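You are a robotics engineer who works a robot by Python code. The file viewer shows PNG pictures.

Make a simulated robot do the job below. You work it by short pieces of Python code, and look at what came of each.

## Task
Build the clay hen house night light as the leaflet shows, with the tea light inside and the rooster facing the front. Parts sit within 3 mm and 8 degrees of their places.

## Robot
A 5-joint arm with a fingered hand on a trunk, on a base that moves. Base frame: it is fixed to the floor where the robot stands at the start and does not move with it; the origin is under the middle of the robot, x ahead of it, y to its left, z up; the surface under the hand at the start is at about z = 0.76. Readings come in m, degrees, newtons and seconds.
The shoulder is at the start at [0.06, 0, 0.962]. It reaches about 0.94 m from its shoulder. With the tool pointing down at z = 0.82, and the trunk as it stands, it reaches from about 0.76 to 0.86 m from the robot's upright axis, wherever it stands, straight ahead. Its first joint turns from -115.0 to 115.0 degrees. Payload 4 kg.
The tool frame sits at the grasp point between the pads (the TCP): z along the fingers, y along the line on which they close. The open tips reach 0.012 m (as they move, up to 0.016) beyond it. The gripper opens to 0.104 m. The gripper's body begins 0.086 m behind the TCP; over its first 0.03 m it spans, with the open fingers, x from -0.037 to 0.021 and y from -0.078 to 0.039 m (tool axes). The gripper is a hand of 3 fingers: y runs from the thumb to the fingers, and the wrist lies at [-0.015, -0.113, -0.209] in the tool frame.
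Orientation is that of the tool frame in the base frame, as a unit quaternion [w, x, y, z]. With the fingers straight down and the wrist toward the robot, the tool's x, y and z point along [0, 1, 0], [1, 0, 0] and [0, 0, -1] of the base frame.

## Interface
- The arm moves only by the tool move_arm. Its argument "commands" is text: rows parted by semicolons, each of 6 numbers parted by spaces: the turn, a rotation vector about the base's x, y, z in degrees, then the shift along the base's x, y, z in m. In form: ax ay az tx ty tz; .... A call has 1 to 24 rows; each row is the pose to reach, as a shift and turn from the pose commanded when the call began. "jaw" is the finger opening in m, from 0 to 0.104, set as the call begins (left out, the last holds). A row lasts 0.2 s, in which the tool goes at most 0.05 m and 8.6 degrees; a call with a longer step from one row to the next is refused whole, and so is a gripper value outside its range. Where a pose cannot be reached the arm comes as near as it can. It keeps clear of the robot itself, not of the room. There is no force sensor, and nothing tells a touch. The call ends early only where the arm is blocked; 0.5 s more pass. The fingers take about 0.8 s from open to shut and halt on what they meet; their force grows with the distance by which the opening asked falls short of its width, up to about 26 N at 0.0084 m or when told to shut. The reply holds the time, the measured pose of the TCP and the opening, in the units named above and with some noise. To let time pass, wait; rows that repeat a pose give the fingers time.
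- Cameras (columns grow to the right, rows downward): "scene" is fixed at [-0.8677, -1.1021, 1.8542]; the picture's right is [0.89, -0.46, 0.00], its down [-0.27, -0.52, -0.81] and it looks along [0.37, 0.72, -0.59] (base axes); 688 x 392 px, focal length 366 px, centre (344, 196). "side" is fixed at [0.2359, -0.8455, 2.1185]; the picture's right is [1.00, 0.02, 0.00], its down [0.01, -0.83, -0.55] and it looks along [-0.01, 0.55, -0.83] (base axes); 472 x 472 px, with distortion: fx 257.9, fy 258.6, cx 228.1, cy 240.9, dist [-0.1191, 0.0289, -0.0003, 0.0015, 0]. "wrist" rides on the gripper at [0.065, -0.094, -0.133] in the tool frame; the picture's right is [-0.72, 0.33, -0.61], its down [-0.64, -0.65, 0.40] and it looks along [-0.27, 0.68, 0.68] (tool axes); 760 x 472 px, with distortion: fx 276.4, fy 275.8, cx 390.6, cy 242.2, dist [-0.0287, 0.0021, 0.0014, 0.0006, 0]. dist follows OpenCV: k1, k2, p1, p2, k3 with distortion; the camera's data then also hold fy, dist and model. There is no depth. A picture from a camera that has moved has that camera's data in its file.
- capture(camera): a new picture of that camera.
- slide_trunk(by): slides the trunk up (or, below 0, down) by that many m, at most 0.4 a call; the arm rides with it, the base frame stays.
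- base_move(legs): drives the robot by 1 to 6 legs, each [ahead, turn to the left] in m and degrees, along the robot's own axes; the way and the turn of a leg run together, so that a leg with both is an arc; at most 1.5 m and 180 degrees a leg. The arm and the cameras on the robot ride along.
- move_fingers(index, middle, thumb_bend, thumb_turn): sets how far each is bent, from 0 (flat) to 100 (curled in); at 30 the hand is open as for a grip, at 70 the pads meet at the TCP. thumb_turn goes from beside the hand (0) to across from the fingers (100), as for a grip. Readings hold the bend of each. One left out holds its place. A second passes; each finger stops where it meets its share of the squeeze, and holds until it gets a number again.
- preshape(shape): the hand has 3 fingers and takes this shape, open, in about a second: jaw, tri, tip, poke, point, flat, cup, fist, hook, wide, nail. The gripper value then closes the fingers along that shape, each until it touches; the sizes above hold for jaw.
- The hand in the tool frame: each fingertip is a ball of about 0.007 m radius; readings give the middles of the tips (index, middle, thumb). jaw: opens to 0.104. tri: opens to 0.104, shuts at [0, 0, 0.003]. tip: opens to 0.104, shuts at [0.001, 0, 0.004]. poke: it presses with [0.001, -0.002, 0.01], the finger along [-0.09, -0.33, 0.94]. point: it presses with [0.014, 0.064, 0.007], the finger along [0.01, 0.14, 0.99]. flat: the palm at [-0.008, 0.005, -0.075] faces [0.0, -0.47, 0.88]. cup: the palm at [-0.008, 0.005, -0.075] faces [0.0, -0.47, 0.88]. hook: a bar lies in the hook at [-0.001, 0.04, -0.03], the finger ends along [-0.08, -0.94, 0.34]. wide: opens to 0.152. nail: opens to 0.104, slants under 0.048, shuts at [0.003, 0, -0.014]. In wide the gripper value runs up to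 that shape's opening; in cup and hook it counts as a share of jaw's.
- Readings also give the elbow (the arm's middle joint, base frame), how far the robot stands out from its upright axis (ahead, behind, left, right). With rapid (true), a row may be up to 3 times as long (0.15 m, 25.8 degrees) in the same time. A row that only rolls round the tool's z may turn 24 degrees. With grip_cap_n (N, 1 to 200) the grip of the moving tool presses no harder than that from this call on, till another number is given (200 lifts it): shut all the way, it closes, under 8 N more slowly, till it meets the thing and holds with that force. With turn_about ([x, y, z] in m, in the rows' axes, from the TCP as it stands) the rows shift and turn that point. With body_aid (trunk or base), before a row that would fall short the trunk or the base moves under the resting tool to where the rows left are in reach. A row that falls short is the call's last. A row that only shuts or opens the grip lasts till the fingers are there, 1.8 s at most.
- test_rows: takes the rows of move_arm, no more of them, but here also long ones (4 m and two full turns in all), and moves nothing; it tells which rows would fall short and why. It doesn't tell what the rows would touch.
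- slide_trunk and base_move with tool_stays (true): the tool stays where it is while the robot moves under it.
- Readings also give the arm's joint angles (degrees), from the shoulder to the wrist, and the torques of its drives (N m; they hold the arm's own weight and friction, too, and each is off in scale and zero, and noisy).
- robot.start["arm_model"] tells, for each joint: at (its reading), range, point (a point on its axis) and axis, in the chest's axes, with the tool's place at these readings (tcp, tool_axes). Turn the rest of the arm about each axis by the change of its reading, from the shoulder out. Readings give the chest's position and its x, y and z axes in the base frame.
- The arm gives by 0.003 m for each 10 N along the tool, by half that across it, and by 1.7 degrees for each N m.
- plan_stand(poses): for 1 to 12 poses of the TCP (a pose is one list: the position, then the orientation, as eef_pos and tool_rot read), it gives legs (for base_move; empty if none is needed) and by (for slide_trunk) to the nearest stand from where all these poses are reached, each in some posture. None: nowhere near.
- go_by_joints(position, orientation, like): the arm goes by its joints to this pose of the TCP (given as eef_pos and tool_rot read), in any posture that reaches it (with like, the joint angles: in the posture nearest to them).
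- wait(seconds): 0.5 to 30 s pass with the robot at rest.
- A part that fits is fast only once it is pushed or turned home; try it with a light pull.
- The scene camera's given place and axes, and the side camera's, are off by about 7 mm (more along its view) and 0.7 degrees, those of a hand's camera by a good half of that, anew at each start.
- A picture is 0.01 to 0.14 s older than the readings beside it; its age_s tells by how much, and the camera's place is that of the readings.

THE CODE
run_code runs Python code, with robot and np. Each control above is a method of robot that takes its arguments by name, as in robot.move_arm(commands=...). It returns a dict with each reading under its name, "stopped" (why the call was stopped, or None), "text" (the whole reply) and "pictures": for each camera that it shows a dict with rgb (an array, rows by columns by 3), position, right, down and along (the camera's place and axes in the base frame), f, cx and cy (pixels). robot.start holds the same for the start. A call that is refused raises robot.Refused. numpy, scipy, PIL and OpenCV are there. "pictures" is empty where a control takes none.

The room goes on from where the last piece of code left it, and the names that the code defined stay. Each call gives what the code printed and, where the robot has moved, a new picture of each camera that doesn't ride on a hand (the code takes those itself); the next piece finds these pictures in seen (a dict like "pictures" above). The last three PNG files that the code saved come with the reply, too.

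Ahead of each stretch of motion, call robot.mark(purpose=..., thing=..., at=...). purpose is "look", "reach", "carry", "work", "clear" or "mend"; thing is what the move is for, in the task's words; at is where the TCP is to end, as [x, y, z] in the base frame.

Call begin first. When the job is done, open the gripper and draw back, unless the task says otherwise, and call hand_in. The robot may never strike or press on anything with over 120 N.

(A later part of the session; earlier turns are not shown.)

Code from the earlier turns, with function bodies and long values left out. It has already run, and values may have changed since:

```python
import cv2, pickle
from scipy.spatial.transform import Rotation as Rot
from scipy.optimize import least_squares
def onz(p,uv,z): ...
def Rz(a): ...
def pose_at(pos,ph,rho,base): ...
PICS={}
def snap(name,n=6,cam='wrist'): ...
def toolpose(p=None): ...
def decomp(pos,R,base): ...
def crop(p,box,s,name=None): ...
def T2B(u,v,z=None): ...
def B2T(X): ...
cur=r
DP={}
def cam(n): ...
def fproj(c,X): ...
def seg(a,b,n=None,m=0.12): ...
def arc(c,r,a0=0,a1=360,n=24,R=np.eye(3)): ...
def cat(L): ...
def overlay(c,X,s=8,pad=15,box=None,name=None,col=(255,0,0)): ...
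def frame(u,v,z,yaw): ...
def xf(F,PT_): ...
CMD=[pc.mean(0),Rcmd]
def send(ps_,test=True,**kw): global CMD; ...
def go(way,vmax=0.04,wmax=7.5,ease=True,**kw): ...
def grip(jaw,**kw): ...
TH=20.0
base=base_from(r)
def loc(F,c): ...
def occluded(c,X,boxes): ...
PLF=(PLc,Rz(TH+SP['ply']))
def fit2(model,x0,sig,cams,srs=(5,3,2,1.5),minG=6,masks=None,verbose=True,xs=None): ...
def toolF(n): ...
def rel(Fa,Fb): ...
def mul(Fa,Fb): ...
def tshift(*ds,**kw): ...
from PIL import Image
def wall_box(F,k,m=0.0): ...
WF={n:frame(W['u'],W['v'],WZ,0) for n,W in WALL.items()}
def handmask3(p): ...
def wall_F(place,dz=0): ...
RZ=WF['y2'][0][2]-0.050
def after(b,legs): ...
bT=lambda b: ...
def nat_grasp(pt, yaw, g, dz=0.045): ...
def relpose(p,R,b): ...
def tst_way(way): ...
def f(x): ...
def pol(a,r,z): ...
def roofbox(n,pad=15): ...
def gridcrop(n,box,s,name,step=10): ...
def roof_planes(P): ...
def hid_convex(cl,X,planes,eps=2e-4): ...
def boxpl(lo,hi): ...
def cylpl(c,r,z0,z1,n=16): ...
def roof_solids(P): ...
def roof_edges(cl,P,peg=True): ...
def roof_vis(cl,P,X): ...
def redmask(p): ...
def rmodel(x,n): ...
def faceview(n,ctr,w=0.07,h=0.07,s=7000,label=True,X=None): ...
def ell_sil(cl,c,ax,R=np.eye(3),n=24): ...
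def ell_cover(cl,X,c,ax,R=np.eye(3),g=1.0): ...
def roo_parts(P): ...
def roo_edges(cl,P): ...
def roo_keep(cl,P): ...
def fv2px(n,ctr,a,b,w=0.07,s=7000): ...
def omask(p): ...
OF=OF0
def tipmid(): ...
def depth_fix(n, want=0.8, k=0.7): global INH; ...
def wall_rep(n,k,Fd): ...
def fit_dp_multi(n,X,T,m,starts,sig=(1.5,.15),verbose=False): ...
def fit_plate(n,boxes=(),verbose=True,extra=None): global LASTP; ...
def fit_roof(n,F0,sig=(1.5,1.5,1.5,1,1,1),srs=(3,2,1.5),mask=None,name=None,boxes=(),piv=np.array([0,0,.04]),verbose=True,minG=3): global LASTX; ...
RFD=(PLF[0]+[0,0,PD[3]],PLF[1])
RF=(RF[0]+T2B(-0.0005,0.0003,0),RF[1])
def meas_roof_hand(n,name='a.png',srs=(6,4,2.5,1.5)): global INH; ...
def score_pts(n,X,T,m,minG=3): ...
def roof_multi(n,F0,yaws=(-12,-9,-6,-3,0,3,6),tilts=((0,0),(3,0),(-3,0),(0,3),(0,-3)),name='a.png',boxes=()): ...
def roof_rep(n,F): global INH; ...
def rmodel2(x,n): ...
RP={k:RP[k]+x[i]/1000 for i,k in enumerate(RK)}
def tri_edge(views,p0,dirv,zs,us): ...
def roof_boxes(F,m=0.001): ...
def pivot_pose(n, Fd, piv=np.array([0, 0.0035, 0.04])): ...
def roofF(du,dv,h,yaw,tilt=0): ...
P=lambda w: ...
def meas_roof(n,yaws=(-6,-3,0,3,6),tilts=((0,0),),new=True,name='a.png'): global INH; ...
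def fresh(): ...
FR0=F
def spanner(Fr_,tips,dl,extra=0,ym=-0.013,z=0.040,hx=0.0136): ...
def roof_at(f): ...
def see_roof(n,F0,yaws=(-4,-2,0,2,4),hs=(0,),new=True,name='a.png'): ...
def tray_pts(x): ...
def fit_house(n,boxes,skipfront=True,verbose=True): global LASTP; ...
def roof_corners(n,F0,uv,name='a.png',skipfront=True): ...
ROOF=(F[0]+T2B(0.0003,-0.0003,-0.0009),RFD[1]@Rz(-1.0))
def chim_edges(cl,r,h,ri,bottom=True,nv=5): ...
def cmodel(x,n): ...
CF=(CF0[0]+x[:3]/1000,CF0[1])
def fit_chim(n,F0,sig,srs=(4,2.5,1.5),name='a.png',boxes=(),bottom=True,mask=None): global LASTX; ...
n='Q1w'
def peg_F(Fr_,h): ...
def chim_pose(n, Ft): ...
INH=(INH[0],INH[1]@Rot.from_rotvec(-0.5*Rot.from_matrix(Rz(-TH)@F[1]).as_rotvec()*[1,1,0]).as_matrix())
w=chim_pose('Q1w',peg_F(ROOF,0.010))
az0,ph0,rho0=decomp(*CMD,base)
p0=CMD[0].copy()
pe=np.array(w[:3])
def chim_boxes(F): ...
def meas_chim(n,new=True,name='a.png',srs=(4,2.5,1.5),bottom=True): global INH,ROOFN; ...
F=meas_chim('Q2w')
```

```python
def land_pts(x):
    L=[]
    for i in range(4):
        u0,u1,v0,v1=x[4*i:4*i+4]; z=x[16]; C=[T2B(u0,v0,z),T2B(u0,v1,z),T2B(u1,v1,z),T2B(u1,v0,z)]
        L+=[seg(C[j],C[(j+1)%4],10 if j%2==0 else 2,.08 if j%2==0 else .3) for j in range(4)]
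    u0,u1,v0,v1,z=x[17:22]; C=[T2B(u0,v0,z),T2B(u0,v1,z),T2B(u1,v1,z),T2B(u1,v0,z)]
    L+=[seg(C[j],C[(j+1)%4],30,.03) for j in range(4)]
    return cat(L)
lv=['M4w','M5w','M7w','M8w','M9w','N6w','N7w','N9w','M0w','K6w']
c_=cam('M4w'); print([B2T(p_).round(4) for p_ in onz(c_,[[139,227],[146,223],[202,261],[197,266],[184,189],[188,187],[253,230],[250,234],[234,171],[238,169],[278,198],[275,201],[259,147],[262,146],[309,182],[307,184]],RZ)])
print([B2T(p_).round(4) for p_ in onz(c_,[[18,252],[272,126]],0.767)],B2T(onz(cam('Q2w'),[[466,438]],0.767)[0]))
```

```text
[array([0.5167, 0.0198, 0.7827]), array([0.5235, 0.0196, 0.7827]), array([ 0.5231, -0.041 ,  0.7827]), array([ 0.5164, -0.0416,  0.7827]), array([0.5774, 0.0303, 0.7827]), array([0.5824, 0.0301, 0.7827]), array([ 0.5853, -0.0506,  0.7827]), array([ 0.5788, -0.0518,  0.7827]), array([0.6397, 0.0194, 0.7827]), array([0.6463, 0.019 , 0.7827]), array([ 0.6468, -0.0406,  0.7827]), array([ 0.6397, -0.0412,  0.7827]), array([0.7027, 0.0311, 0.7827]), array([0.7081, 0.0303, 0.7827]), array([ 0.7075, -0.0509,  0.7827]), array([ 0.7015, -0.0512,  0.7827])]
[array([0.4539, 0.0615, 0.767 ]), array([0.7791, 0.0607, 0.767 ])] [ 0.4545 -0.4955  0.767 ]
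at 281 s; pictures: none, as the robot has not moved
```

```python
x0=np.array([.5165,.5235,-.0418,.0198,.578,.585,-.0518,.0305,.640,.647,-.0415,.0195,.7015,.7085,-.0515,.031,RZ,.454,.779,-.4955,.061,.767])
def scene_bx(n):
    b=[(frame(.6125,-.0115,.767,0),(-.113,-.051,0),(.113,.051,.0150)),(frame(.665,-.406,.767,0),(-.085,-.057,0),(.085,.057,.019)),(PLF,(-.07,-.122,-.03),(.07,.08,0)),(PLF,(-.046,-.056,0),(.046,.056,.063)),(CF,(-.012,-.012,0),(.012,.012,.028)),(OF,(-.03,-.02,0),(.025,.02,.047))]
    if n[0] in 'KM': b.append((RF,(-.054,-.064,-.01),(.054,.064,.04)))
    else: b.append((RFD,(-.06,-.085,0),(.06,.07,.075)))
    if n in('M0w','K6w'): b.append(wall_box(WF['r'],'r',.002))
    if n[0]=='M' and n!='M0w': b.append((wall_F('front',0),(-.006,-.042,-.06),(.006,.06,.085)))
    return b
LK={n_:~occluded(cam(n_),land_pts(x0)[0],scene_bx(n_)) for n_ in lv}
xl=fit2(lambda x,n_:tuple(a_[LK[n_]] for a_ in land_pts(x)),x0,[.001]*22,{n_:cam(n_) for n_ in lv},(2,1.5,1.2),5,{n_:handmask3(PICS[n_]) for n_ in lv})
def fit_land(n,extra=None,verbose=True):
    global LASTP
    DP[n]=np.zeros(6); X,T=land_pts(xl); k=~occluded(cam(n),X,scene_bx(n)); X,T=X[k],T[k]
    if extra is not None: X=np.vstack([X,extra[0]]);T=np.vstack([T,extra[1]])
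    m=handmask3(PICS[n]); t=toolpose(PICS[n])[0]
    st=[np.zeros(3),(np.array(PICS[n]['reading']['eef_pos'])-t)*1000]+[np.array(v,float) for v in([2,0,0],[-2,0,0],[0,2,0],[0,-2,0],[0,0,2],[0,0,-2])]
    fit_dp_multi(n,X,T,m,st,verbose=verbose); uv=fproj(cam(n),X); ok=(uv[:,0]>0)&(uv[:,0]<760)&(uv[:,1]>0)&(uv[:,1]<472)&((X-cam(n)['position'])@cam(n)['along']>.03); LASTP=X[ok]
F_O1=frame(0.5384,-0.1942,0.8523,-1)
for n_,G0 in (('N9w',FR0),('O0w',roofF(-.9,.9,7.6,5)),('O1w',F_O1),('Q2w',ROOFN)):
    old=DP[n_].copy(); fit_land(n_); G0=(G0[0]+(DP[n_]-old)[:3]/1000,G0[1])
    G=fit_roof(n_,G0,sig=(1,1,1,.7,.7,.7),srs=(2,1.2),verbose=False); G=rel(RFD,G); print(n_,'old DP',old.round(1),'roof',(G[0]*1000).round(2),Rot.from_matrix(G[1]).as_rotvec(degrees=True).round(2))
overlay(cam('Q2w'),np.vstack([LASTP,LASTX]),name='a.png',s=3,col=(0,255,255))
fit_land('Q0w'); G=fit_chim('Q0w',CF,(2,2,1.5,.1,.1),srs=(4,2,1.5),name=None); print(B2T(G[0]),B2T(CF[0]))
```

```text
fit [ 0.5163  0.5224 -0.042   0.0207  0.5764  0.5843 -0.0518  0.0309  0.638   0.6462 -0.0416  0.0209  0.6998  0.7079 -0.0515  0.0314  0.7828  0.4536  0.7815
 -0.4936  0.0635  0.767 ]  sd [0.0001 0.0001 0.0001 0.0001 0.0001 0.0001 0.0001 0.0001 0.0001 0.0001 0.0001 0.0001 0.0001 0.0001 0.0001 0.0002 0.0001 0.     0.0003 0.0003 0.0001 0.0002] n 1305 med px 0.16
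 plate fit [-1.43  0.43 -1.62 -0.09  0.05  0.03] score 110.8 of 125
N9w old DP [-1.6  0.  -0.8 -0.   0.  -0. ] roof [0.55 1.68 5.83] [-0.08  0.23  7.69]
 plate fit [-1.2   0.55 -1.64 -0.04 -0.1   0.  ] score 123.1 of 136
O0w old DP [-0.6 -0.2 -1.2 -0.  -0.  -0. ] roof [-1.09  1.82  7.26] [0.99 0.18 5.14]
 plate fit [-0.22  0.95 -1.24 -0.   -0.05 -0.08] score 114.4 of 126
O1w old DP [ 0.3  0.2 -0.3 -0.  -0.  -0. ] roof [-0.96  0.23  0.44] [ 0.63 -0.05 -1.  ]
 plate fit [-1.01  0.83 -1.44 -0.01 -0.    0.05] score 111.5 of 127
Q2w old DP [0. 0. 0. 0. 0. 0.] roof [-0.89 -0.25  1.39] [ 0.71 -0.27 -0.86]
a.png (0, 38, 480, 463) 2
 plate fit [-2.01  0.58 -1.49 -0.04  0.1   0.03] score 35.2 of 45
 fit [-0.73   -0.3891  0.0098 -0.087   0.0201]  sd [0.3421 0.14   0.3896 0.0952 0.0955] n 67 med px 0.12
[ 0.7607 -0.1402  0.7671] [ 0.7615 -0.1401  0.767 ]
at 281 s; pictures: a.png
```

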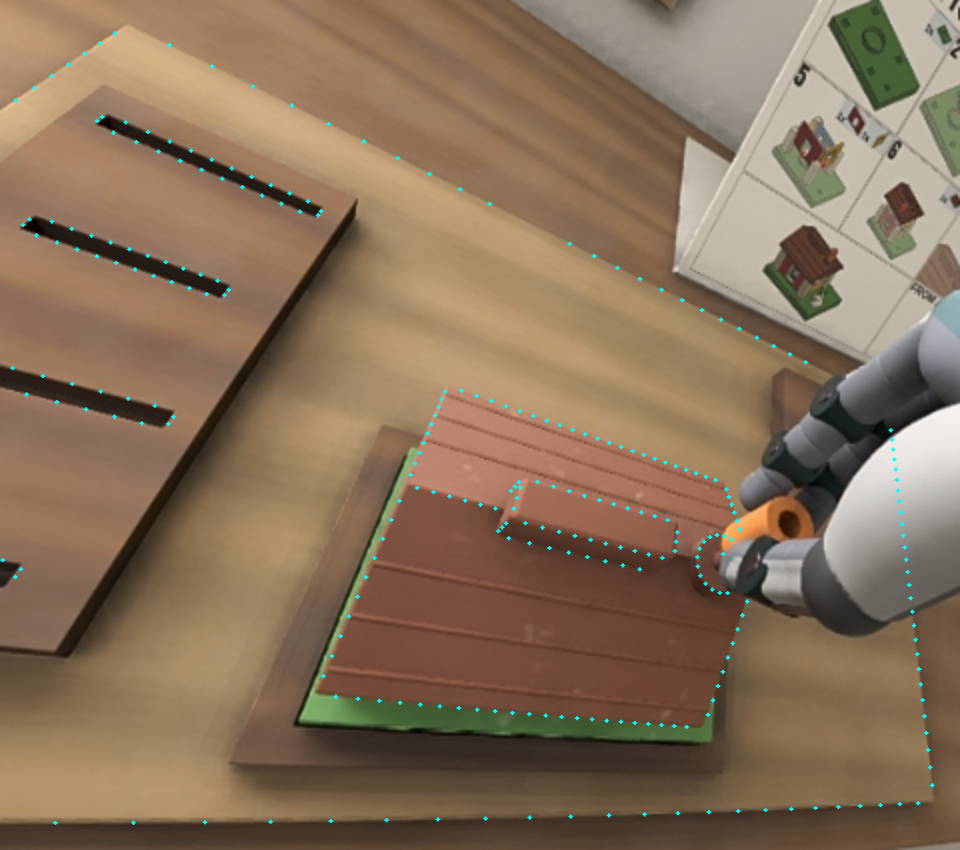

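```python
I0=rel(toolF('Q0w'),G); ctr=lambda I:(I[0]+I[1]@[0,0,.016])*1000
print('Q0w',ctr(I0).round(2),I0[1][:,2].round(3)); print('now',ctr(INH).round(2),INH[1][:,2].round(3))
def cmask(p):
    m=handmask3(p); f=p['f32']; grey=((f[...,0]-f[...,2])<18).astype(np.uint8)*255; sub=np.zeros_like(m); sub[305:360,350:430]=grey[305:360,350:430]
    return np.maximum(m,cv2.dilate(sub,np.ones((5,5),np.uint8)))
for n_ in ('Q1w','Q2w'):
    Fq=fit_chim(n_,mul(toolF(n_),I0),(1,1,1,3,3),srs=(3,2,1.2),mask=cmask(PICS[n_]),name='a.png'); Iq=rel(toolF(n_),Fq); print(n_,ctr(Iq).round(2),Iq[1][:,2].round(3),((np.array(PICS[n_]['reading']['fingertips'])-Iq[0])@Iq[1]*1000).round(1).tolist())
n='Q2w'; ROOFN=fit_roof(n,(ROOFN[0]+DP[n][:3]/1000,ROOFN[1]),sig=(1,1,1,.7,.7,.7),srs=(2,1.2),boxes=chim_boxes(Fq)); Gq=rel(peg_F(ROOFN,0),Fq); print((Gq[0]*1000).round(2),np.degrees(Gq[1][:2,2]).round(1))
overlay(cam(n),LASTX,box=(320,280,400,350),s=14,name='b.png',col=(0,255,255));
```

```text
Q0w [-2.17 -0.43  3.47] [-0.014  0.033 -0.999]
now [-4.05 -2.01  4.72] [ 0.03   0.027 -0.999]
 fit [-1.2903 -1.6976 -0.9116 -1.6862 -0.638 ]  sd [0.567  0.1973 0.5903 0.3515 0.6486] n 44 med px 0.15
a.png (329, 255, 435, 343) 10
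Q1w [-3.5  -2.12  4.35] [ 0.017  0.029 -0.999] [[12.8, 8.1, 17.7], [11.5, -8.5, 16.5], [-14.9, 4.7, 16.5]]
 fit [-0.4322 -0.045  -0.6595  4.1323 -7.1676]  sd [0.5367 0.3628 0.6604 0.5584 0.9126] n 26 med px 0.25
a.png (328, 254, 435, 340) 10
Q2w [-2.23 -0.88  4.12] [-0.091 -0.089 -0.992] [[10.2, 7.8, 15.2], [8.9, -9.3, 15.4], [-16.1, 3.6, 18.0]]
 fit [-0.0717 -0.1612 -0.0228  0.3227 -0.0095  0.0925]  sd [0.0677 0.0635 0.1437 0.1318 0.0887 0.0678] n 125 med px 0.25
[4.7  5.05 8.44] [-8.1 -1.6]
b.png (320, 280, 400, 350) 14
at 281 s; pictures: a.png, b.png
```

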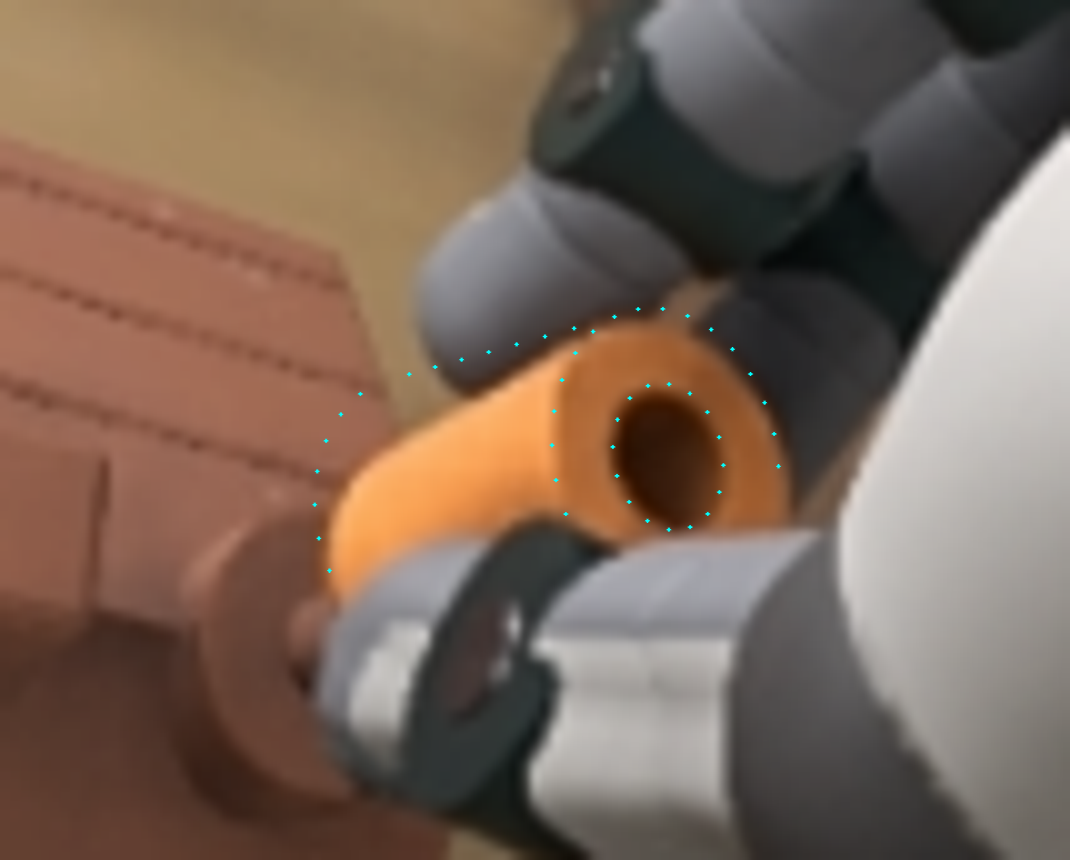

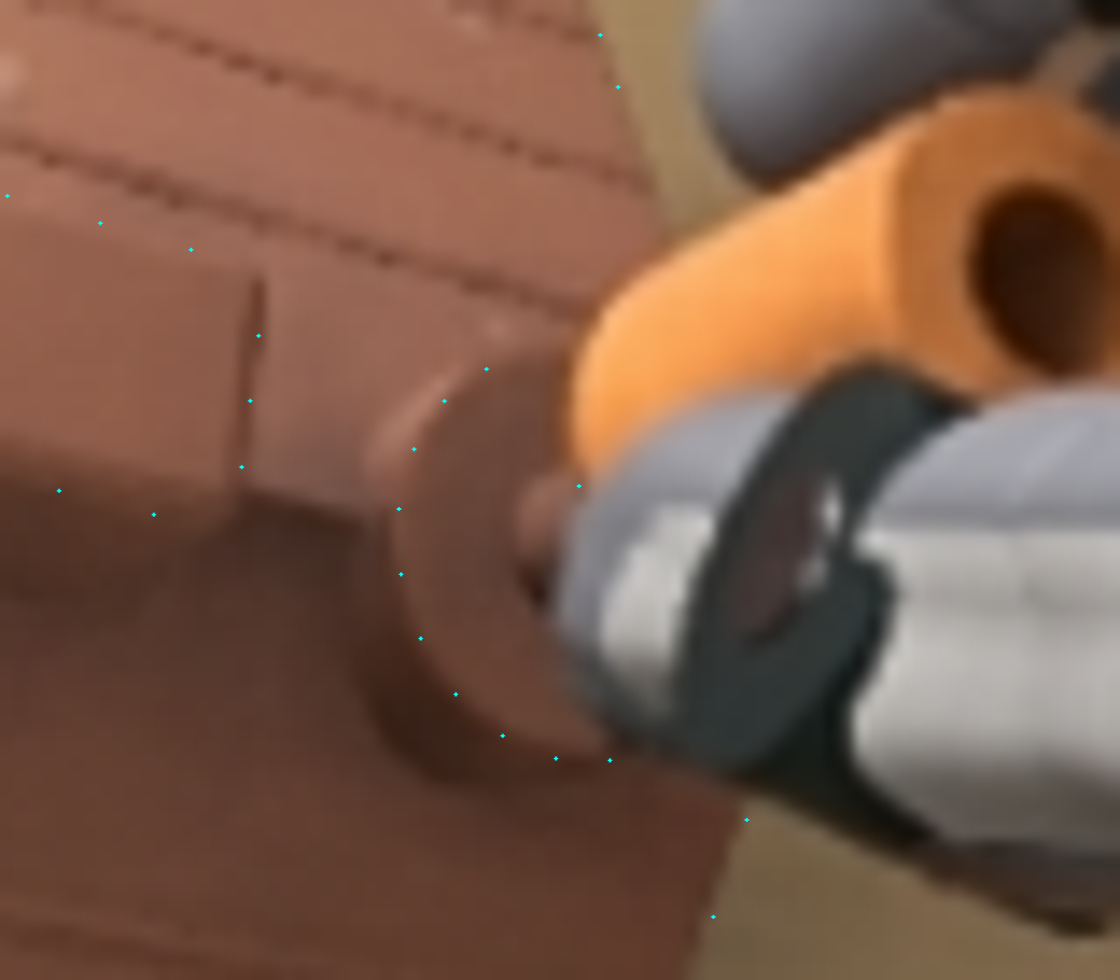

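```python
n='Q2w'; F=fit_chim(n,mul(toolF(n),INH),(1,1,1,2,2),srs=(1.5,1.2),mask=cmask(PICS[n]),name=None); INH=rel(toolF(n),F); print(ctr(INH).round(2))
def bias(n,F,Fr_,mm=1.0):
    d=np.array(cam(n)['position'])-F[0]; d/=np.linalg.norm(d); return (Fr_[0]-d*mm/1000,Fr_[1])
RT=bias(n,F,ROOFN,1.0); G=rel(peg_F(RT,0),F); print((G[0]*1000).round(2),np.degrees(G[1][:2,2]).round(1))
w=chim_pose(n,peg_F(RT,0.0025)); print(B2T((np.array(w[:3])-CMD[0])*1000),w[3:])
send([P(list((np.array(w[:3])+[0,0,.002]))+w[3:]),P(w)])
def meas_chim(n,name='a.png'):
    global INH,ROOFN,RT
    snap(n,3); fit_land(n); F=fit_chim(n,mul(toolF(n),INH),(.7,.7,.7,1.5,1.5),srs=(2,1.2),name=None,mask=cmask(PICS[n])); XC=LASTX.copy(); INH=rel(toolF(n),F)
    ROOFN=fit_roof(n,ROOFN,sig=(1,1,1,.5,.5,.5),srs=(2,1.2),boxes=chim_boxes(F)); RT=bias(n,F,ROOFN,1.0); G=rel(peg_F(RT,0),F); Gr=rel(RFD,ROOFN)
    print(n,'foot over peg top mm',(G[0]*1000).round(2),'lean deg',np.degrees(G[1][:2,2]).round(1),'in hand',ctr(INH).round(1),'roof',(Gr[0]*1000).round(1),Rot.from_matrix(Gr[1]).as_rotvec(degrees=True).round(2))
    overlay(cam(n),np.vstack([XC,LASTX]),name=name,box=(300,255,420,365),s=9,col=(0,255,255)); return F
F=meas_chim('Q3w')
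```

```text
fit [ 0.2238 -0.1173 -0.2748 -0.1991 -0.037 ]  sd [0.4427 0.2947 0.5669 0.4029 0.5839] n 44 med px 0.16
[-4.16 -1.79  5.  ]
[0.41 2.9  8.18] [0.6 2.6]
[-0.5482 -3.9506 -5.6067] [np.float64(51.72586693931137), np.float64(4.382375052539161)]
t 282.0 pos [0.5869, -0.0378, 0.9249] q [-0.008, 0.744, 0.668, 0.026] w 0.009 bend [69.0, 68.0, 63.0, 100.0] J [-67.4, 2.7, 0.0, 121.6, 0.0, 17.2, 4.5] tau [0.85, -9.08, -0.66, -10.56, 0.1, -0.91, 0.1] base [0.0758, 0.0226, -70.0] chest [0.0793, 0.0243, 0.9619]  
 rows 2 meas-cmd mm [ 1.6  0.8 -0.8] [-0.1  0.1 -0.4] deg [-0.06 -0.38  0.11] tips [[0.0066, 0.0084, 0.0033], [-0.0105, 0.009, 0.0046], [-0.0005, -0.0174, 0.0034]]
 plate fit [-1.1   0.33 -1.39  0.01  0.07  0.01] score 101.7 of 114
 fit [ 0.1481 -0.1029 -0.2132  0.1335  0.1414]  sd [0.3418 0.2395 0.4693 0.4053 0.6079] n 41 med px 0.17
 fit [-0.1689  0.2515  0.3855 -0.2231  0.0586 -0.1286]  sd [0.0714 0.0769 0.1417 0.1509 0.0996 0.0553] n 127 med px 0.24
Q3w foot over peg top mm [-1.04 -0.62  1.65] lean deg [-0.1 -0.2] in hand [-4.3 -1.6  5.2] roof [-1.1 -0.   1.8] [ 0.61 -0.12 -0.96]
a.png (300, 255, 420, 365) 9
at 282 s; pictures: scene, side, a.png
```

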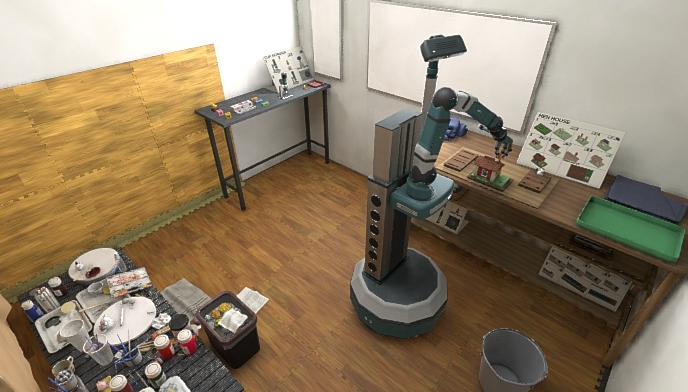

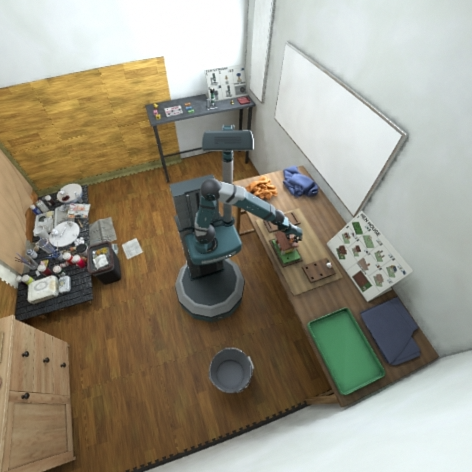

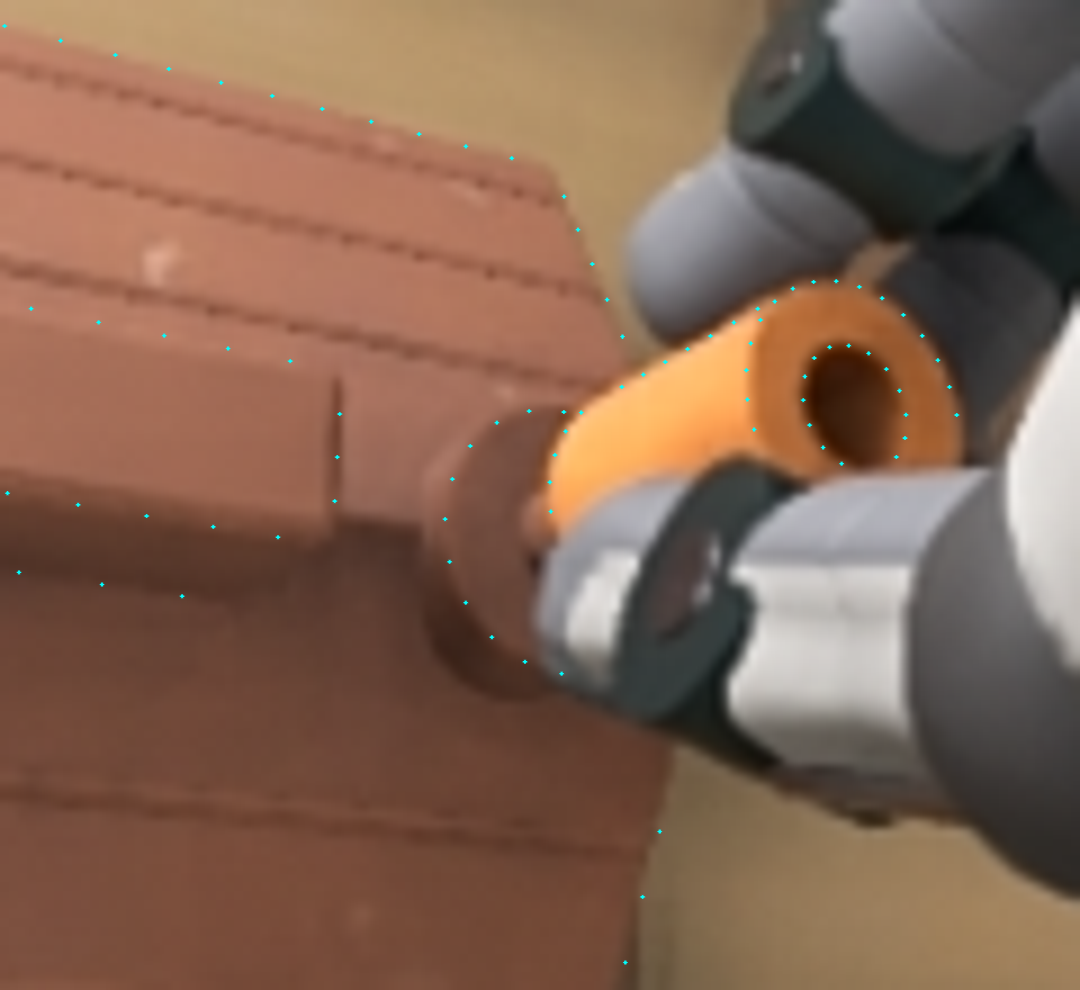

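```python
tshift([1.1,0.4,0],[1.1,0.4,-2.5],[1.1,0.4,-5],[1.1,0.4,-7.5])
F=meas_chim('Q4w')
```

```text
t 283.0 pos [0.5887, -0.035, 0.9218] q [-0.006, 0.744, 0.668, 0.028] w 0.0098 bend [69.0, 68.0, 63.0, 100.0] J [-67.4, 3.2, 0.0, 121.9, 0.0, 16.1, 4.5] tau [0.58, -5.35, -0.13, -6.28, 0.0, -0.03, 0.09] base [0.0758, 0.0226, -70.0] chest [0.0779, 0.0236, 0.9615]  
 rows 4 meas-cmd mm [3.  1.2 1.7] [0.8 2.1 4. ] deg [ 0.01 -0.63  0.17] tips [[0.0066, 0.0084, 0.0033], [-0.0105, 0.009, 0.0046], [0.0015, -0.0167, 0.0034]]
 plate fit [-2.42 -0.08 -0.44 -0.07  0.07 -0.1 ] score 99.3 of 110
 fit [ 0.6692 -0.1558  0.4026 -0.7767  0.5669]  sd [0.3426 0.2423 0.451  0.3723 0.6236] n 44 med px 0.16
 fit [ 0.0051  0.0741 -0.3823 -0.0773 -0.1539  0.0419]  sd [0.0602 0.0759 0.1281 0.1399 0.086  0.0527] n 125 med px 0.2
Q4w foot over peg top mm [ 0.49 -0.92 -1.71] lean deg [0.5 0.3] in hand [-4.3 -0.9  4.8] roof [-0.9 -0.1  1.4] [ 0.48 -0.24 -0.92]
a.png (300, 255, 420, 365) 9
at 283 s; pictures: scene, side, a.png
```

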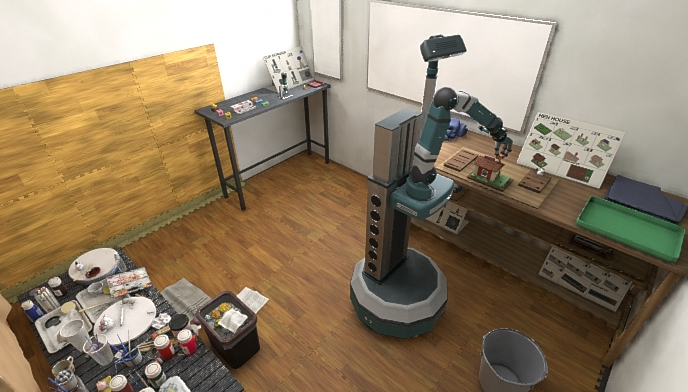

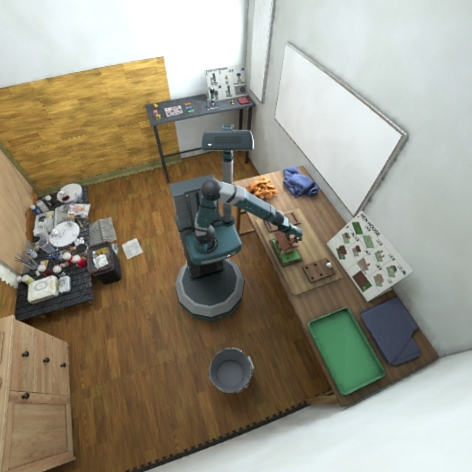

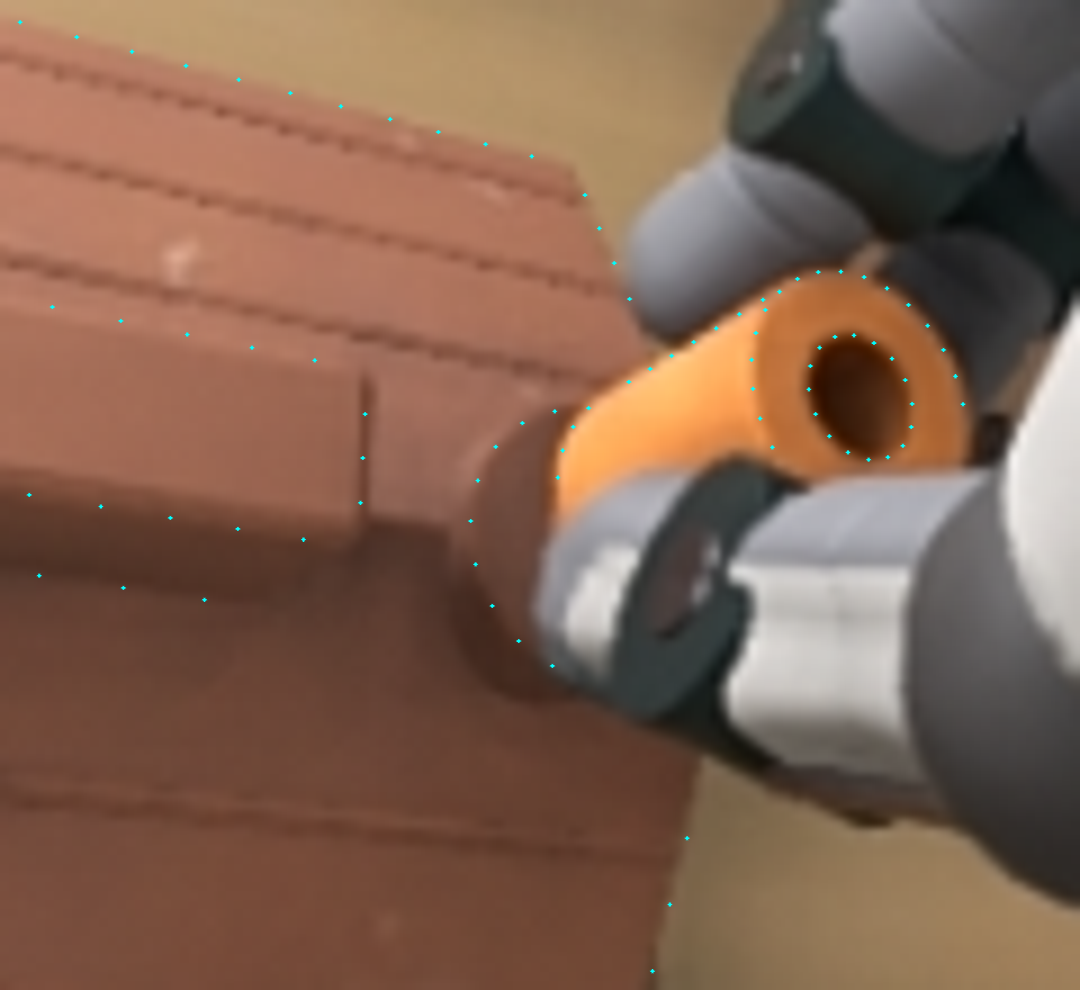

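```python
def peg_pts(Fr_,r=None):
    r=r or RP['pr']; return xf(Fr_,cat([arc((0,RP['by'],RP['bz']),r,0,360,14),arc((0,RP['by'],RP['pz']),r,0,360,14),arc((0,RP['by'],RP['bz']),RP['br'],0,360,30)]))[0]
ims=[]
for n_ in ('B2w','B1w','D3w','B3w','B4w','K5w'):
    G_=fit_roof(n_,RF,sig=(1.5,1.5,1.5,.2,.2,.3),verbose=False,mask=redmask(PICS[n_]))
    ims.append(faceview(n_,G_[0]+G_[1]@[0,RP['by'],.042],w=.032,h=.032,s=13000,X=peg_pts(G_)))
for n_ in ('Q2w','Q3w'):
    G_=fit_roof(n_,ROOFN,sig=(1,1,1,.5,.5,.5),srs=(2,1.2),verbose=False)
    ims.append(faceview(n_,G_[0]+G_[1]@[0,RP['by'],.042],w=.032,h=.032,s=13000,X=peg_pts(G_)))
ims=[i[:415,:415] for i in ims]
Image.fromarray(np.vstack([np.hstack(ims[:4]),np.hstack(ims[4:8])])).save('a.png')
```

```text
at 283 s; pictures: a.png
```

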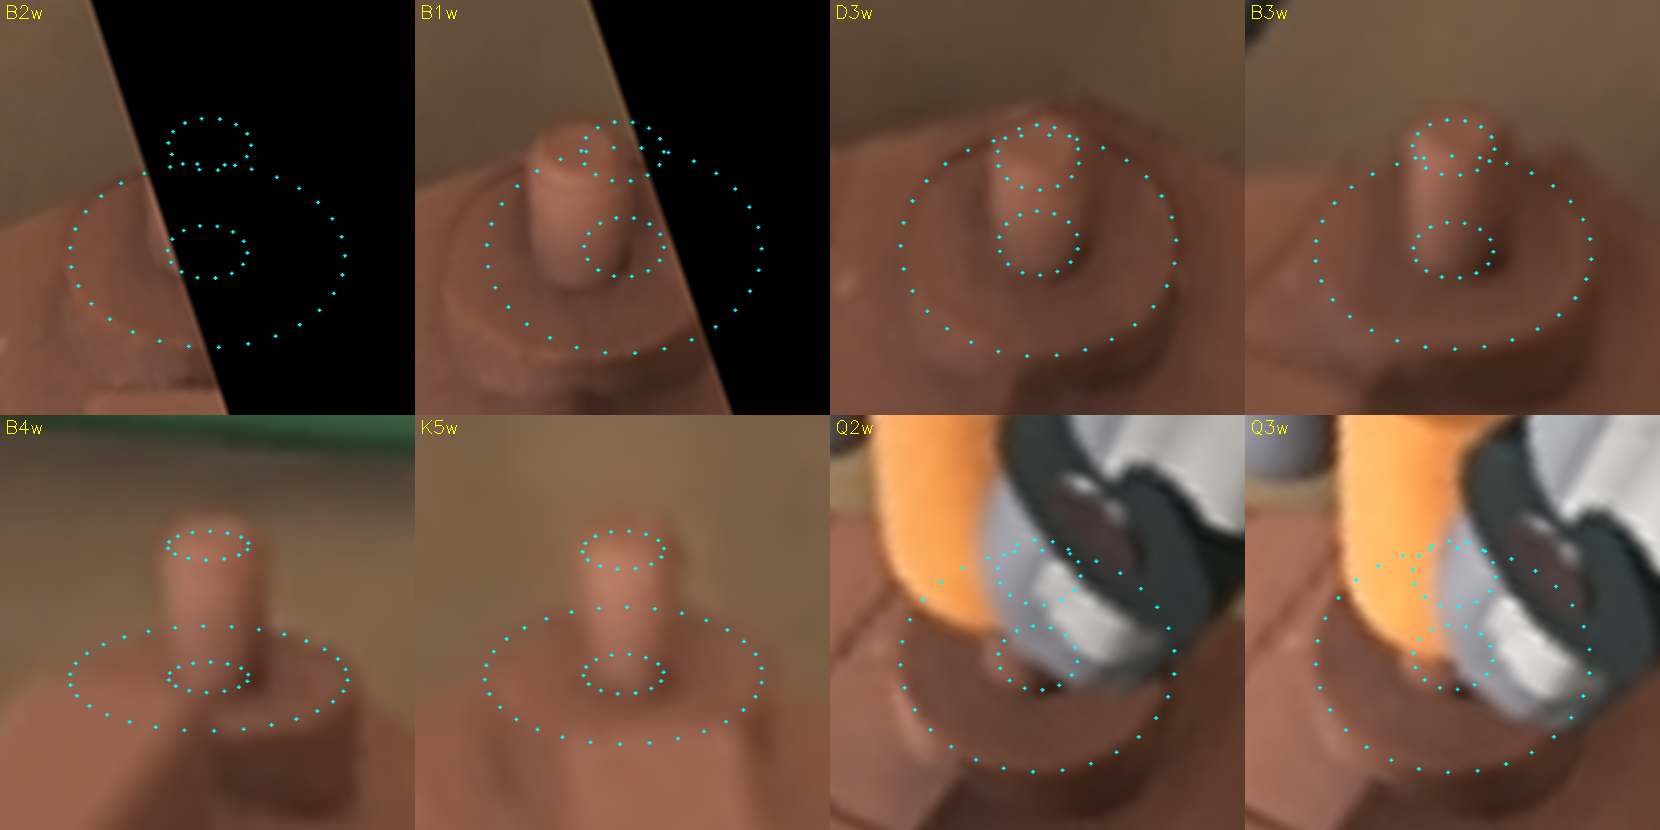

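```python
robot.mark(purpose='mend',thing='chimney',at=[float(x) for x in CMD[0]+T2B(0.0008,-0.0012,0.0055)])
I_Q3=None
tshift([0,0,3],[0.3,-0.4,5.5],[0.8,-1.2,5.6])
F=meas_chim('Q5w')
def cross_along(n,F,Fr_):
    d=np.array(cam(n)['position'])-F[0]; d/=np.linalg.norm(d); G=F[0]-peg_F(Fr_,0.001)[0]; hz=-np.r_[d[:2],0]/np.linalg.norm(d[:2]); ex=np.cross(hz,[0,0,1.])
    return 'cross %.2f  sight-line value %.2f (0 = centred at the top)  away dir %s'%(G@ex*1000,(G[2]*np.hypot(*d[:2])+G@hz*d[2])*1000,B2T(hz).round(2))
print(cross_along('Q5w',F,ROOFN),'tool z',toolF('Q5w')[0][2],'Q4w',toolF('Q4w')[0][2],'Q3w',toolF('Q3w')[0][2])
```

```text
t 283.8 pos [0.5896, -0.0362, 0.9219] q [-0.007, 0.744, 0.667, 0.026] w 0.0097 bend [69.0, 68.0, 63.0, 100.0] J [-67.4, 3.2, 0.0, 121.4, 0.0, 16.9, 4.5] tau [0.64, -9.01, -0.32, -10.28, -0.01, -0.92, 0.18] base [0.0758, 0.0226, -70.0] chest [0.0794, 0.0236, 0.9621]  
 rows 3 meas-cmd mm [ 1.6  1.4 -1.6] [ 0.6  1.8 -1.5] deg [-0.09 -0.25  0.11] tips [[0.0066, 0.0084, 0.0033], [-0.011, 0.0094, 0.0043], [0.0014, -0.0157, 0.003]]
 plate fit [-1.1  -0.36 -0.97  0.01 -0.05  0.02] score 97.2 of 109
 fit [-0.2968  0.1788 -0.6103  1.7153  0.7779]  sd [0.3568 0.25   0.4755 0.3967 0.6217] n 41 med px 0.18
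 fit [-0.0843 -0.0337  0.1586  0.0512  0.0088 -0.0181]  sd [0.0583 0.0658 0.1213 0.1234 0.087  0.0473] n 125 med px 0.15
Q5w foot over peg top mm [ 0.94 -1.24 -0.63] lean deg [ 1.  -1.6] in hand [-4.2 -1.3  5.4] roof [-1.  -0.   1.5] [ 0.53 -0.25 -0.94]
a.png (300, 255, 420, 365) 9
cross -0.17  sight-line value 0.25 (0 = centred at the top)  away dir [ 0.51 -0.86 -0.  ] tool z 0.9208043618345708 Q4w 0.9190286520067521 Q3w 0.9230569494834154
at 284 s; pictures: scene, side, a.png
```

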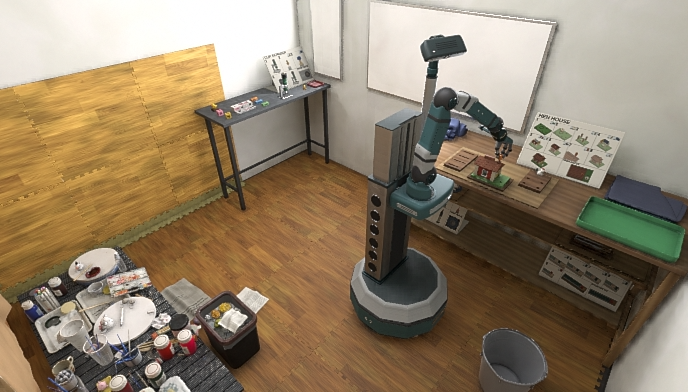

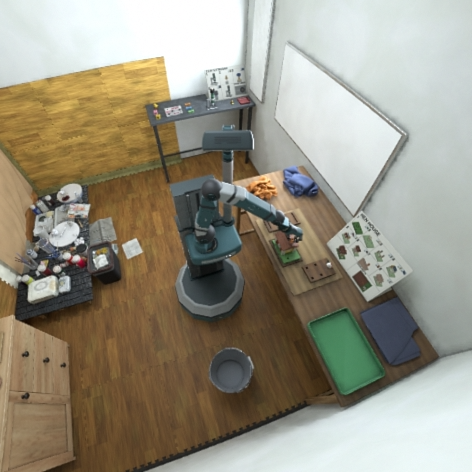

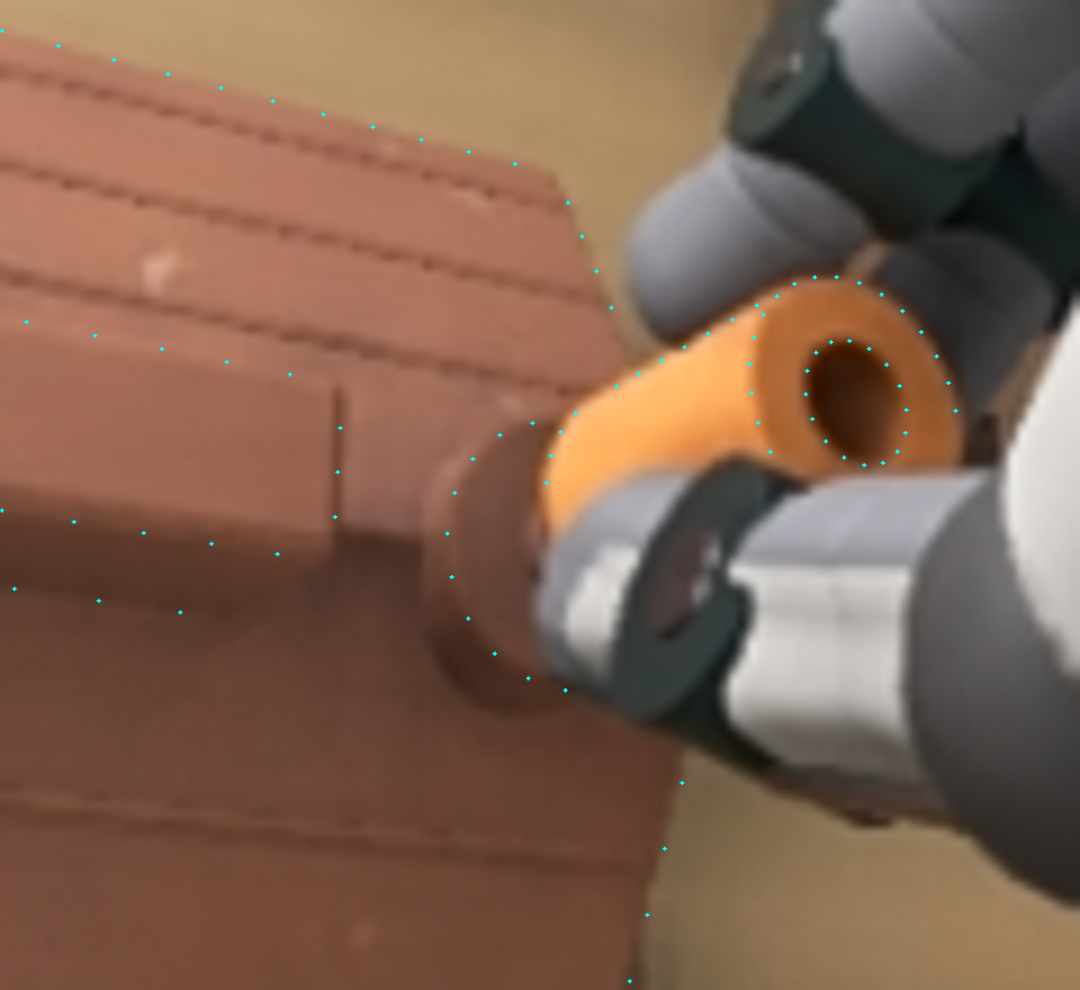

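```python
tshift([0.05,-0.5,0],[0.05,-0.5,-2],[0.05,-0.5,-4.2])
F=meas_chim('Q6w'); print(cross_along('Q6w',F,ROOFN),'tool z',toolF('Q6w')[0][2])
```

```text
t 284.7 pos [0.5903, -0.0384, 0.919] q [-0.007, 0.744, 0.668, 0.027] w 0.0097 bend [69.0, 68.0, 63.0, 100.0] J [-67.3, 3.6, 0.0, 121.7, 0.0, 16.1, 4.4] tau [0.41, -9.54, -0.13, -10.08, 0.07, -0.86, 0.16] base [0.0758, 0.0226, -70.0] chest [0.0794, 0.0236, 0.9621]  
 rows 3 meas-cmd mm [ 1.7  0.6 -0.8] [ 1.1  0.  -0.2] deg [-0.08 -0.35  0.21] tips [[0.0066, 0.0084, 0.0033], [-0.011, 0.0094, 0.0043], [0.0014, -0.0157, 0.003]]
 plate fit [-0.88 -0.01 -1.59 -0.06  0.01 -0.06] score 97.6 of 108
 fit [ 0.086  -0.0665 -0.163   0.4566  0.3166]  sd [0.3541 0.2454 0.4742 0.3582 0.6473] n 42 med px 0.16
 fit [-0.0357  0.1745 -0.2104 -0.1509 -0.0684 -0.079 ]  sd [0.0596 0.069  0.1189 0.1315 0.0892 0.0474] n 125 med px 0.16
Q6w foot over peg top mm [ 1.25 -2.55 -4.76] lean deg [ 1.1 -2.2] in hand [-4.3 -1.2  5.6] roof [-1.   0.   1.3] [ 0.37 -0.26 -1.02]
a.png (300, 255, 420, 365) 9
cross 0.22  sight-line value -1.21 (0 = centred at the top)  away dir [ 0.51 -0.86 -0.  ] tool z 0.9167393610189446
at 285 s; pictures: scene, side, a.png
```

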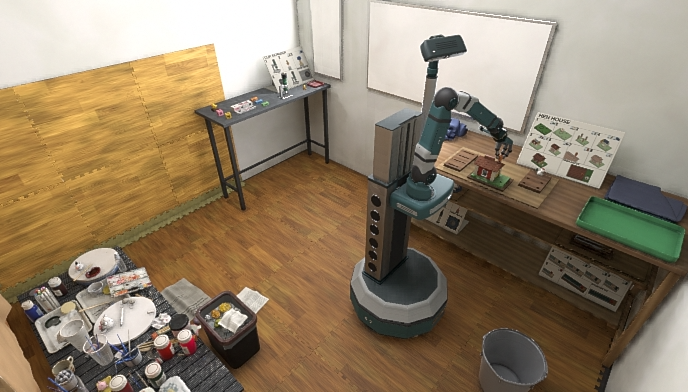

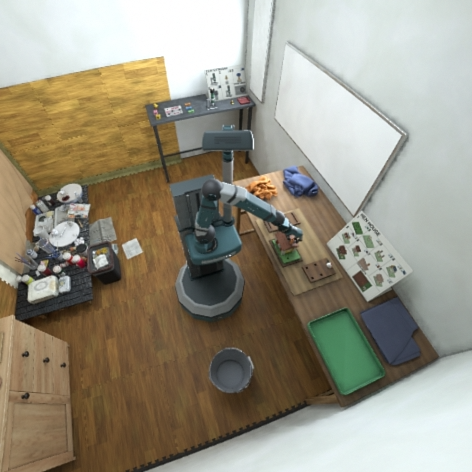

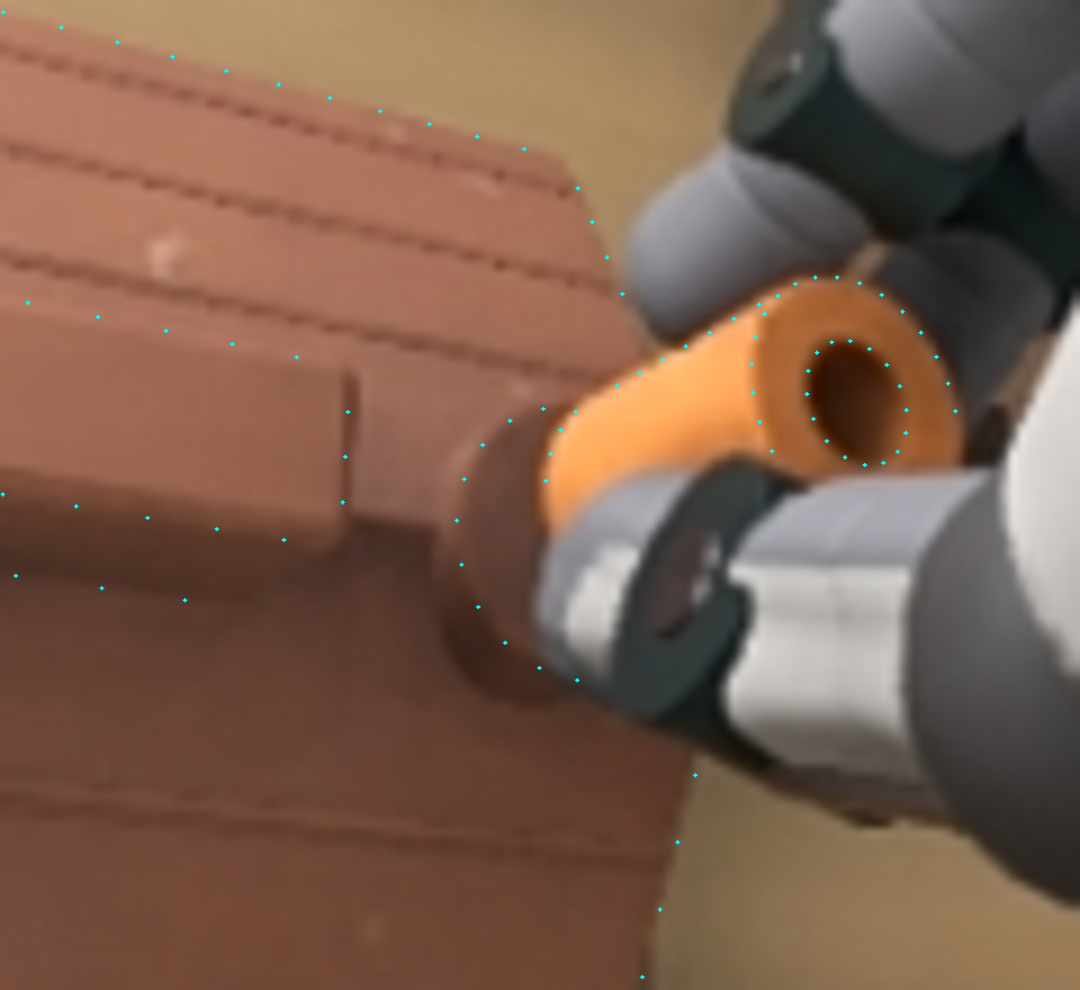

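```python
robot.mark(purpose='carry',thing='chimney',at=[float(x) for x in CMD[0]-[0,0,0.0095]])
tshift([-0.1,0.15,-3],[-0.15,0.25,-6.5],[-0.2,0.3,-9.5])
F=meas_chim('Q7w'); print(cross_along('Q7w',F,ROOFN),'tool z',toolF('Q7w')[0][2])
```

```text
t 285.7 pos [0.5891, -0.0378, 0.9099] q [-0.007, 0.745, 0.667, 0.027] w 0.0097 bend [69.0, 68.0, 63.0, 100.0] J [-67.2, 4.3, 0.0, 122.5, 0.0, 14.6, 4.4] tau [0.39, -8.77, -0.78, -9.51, 0.0, -0.94, 0.25] base [0.0758, 0.0226, -70.0] chest [0.0792, 0.0237, 0.9621]  
 rows 3 meas-cmd mm [ 1.6  1.2 -0.8] [0.2 0.4 0.2] deg [-0.06 -0.3   0.13] tips [[0.0066, 0.0084, 0.0033], [-0.011, 0.0094, 0.0043], [0.0014, -0.0157, 0.003]]
 plate fit [-0.93 -0.89 -0.53 -0.1  -0.06 -0.03] score 94.5 of 106
 fit [ 0.1399 -0.0515 -0.1266  0.1587  0.0346]  sd [0.3524 0.246  0.4747 0.3593 0.6478] n 41 med px 0.12
 fit [-0.1607 -0.3123  0.2772  0.1866  0.1467 -0.2058]  sd [0.0616 0.0777 0.1267 0.1583 0.0902 0.0529] n 113 med px 0.2
Q7w foot over peg top mm [  1.27  -2.27 -13.44] lean deg [ 1.  -2.2] in hand [-4.3 -1.   5.7] roof [-1.3 -0.   1.6] [ 0.59 -0.19 -1.22]
a.png (300, 255, 420, 365) 9
cross -0.01  sight-line value -6.67 (0 = centred at the top)  away dir [ 0.51 -0.86 -0.  ] tool z 0.9082912820524606
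at 286 s; pictures: scene, side, a.png
```

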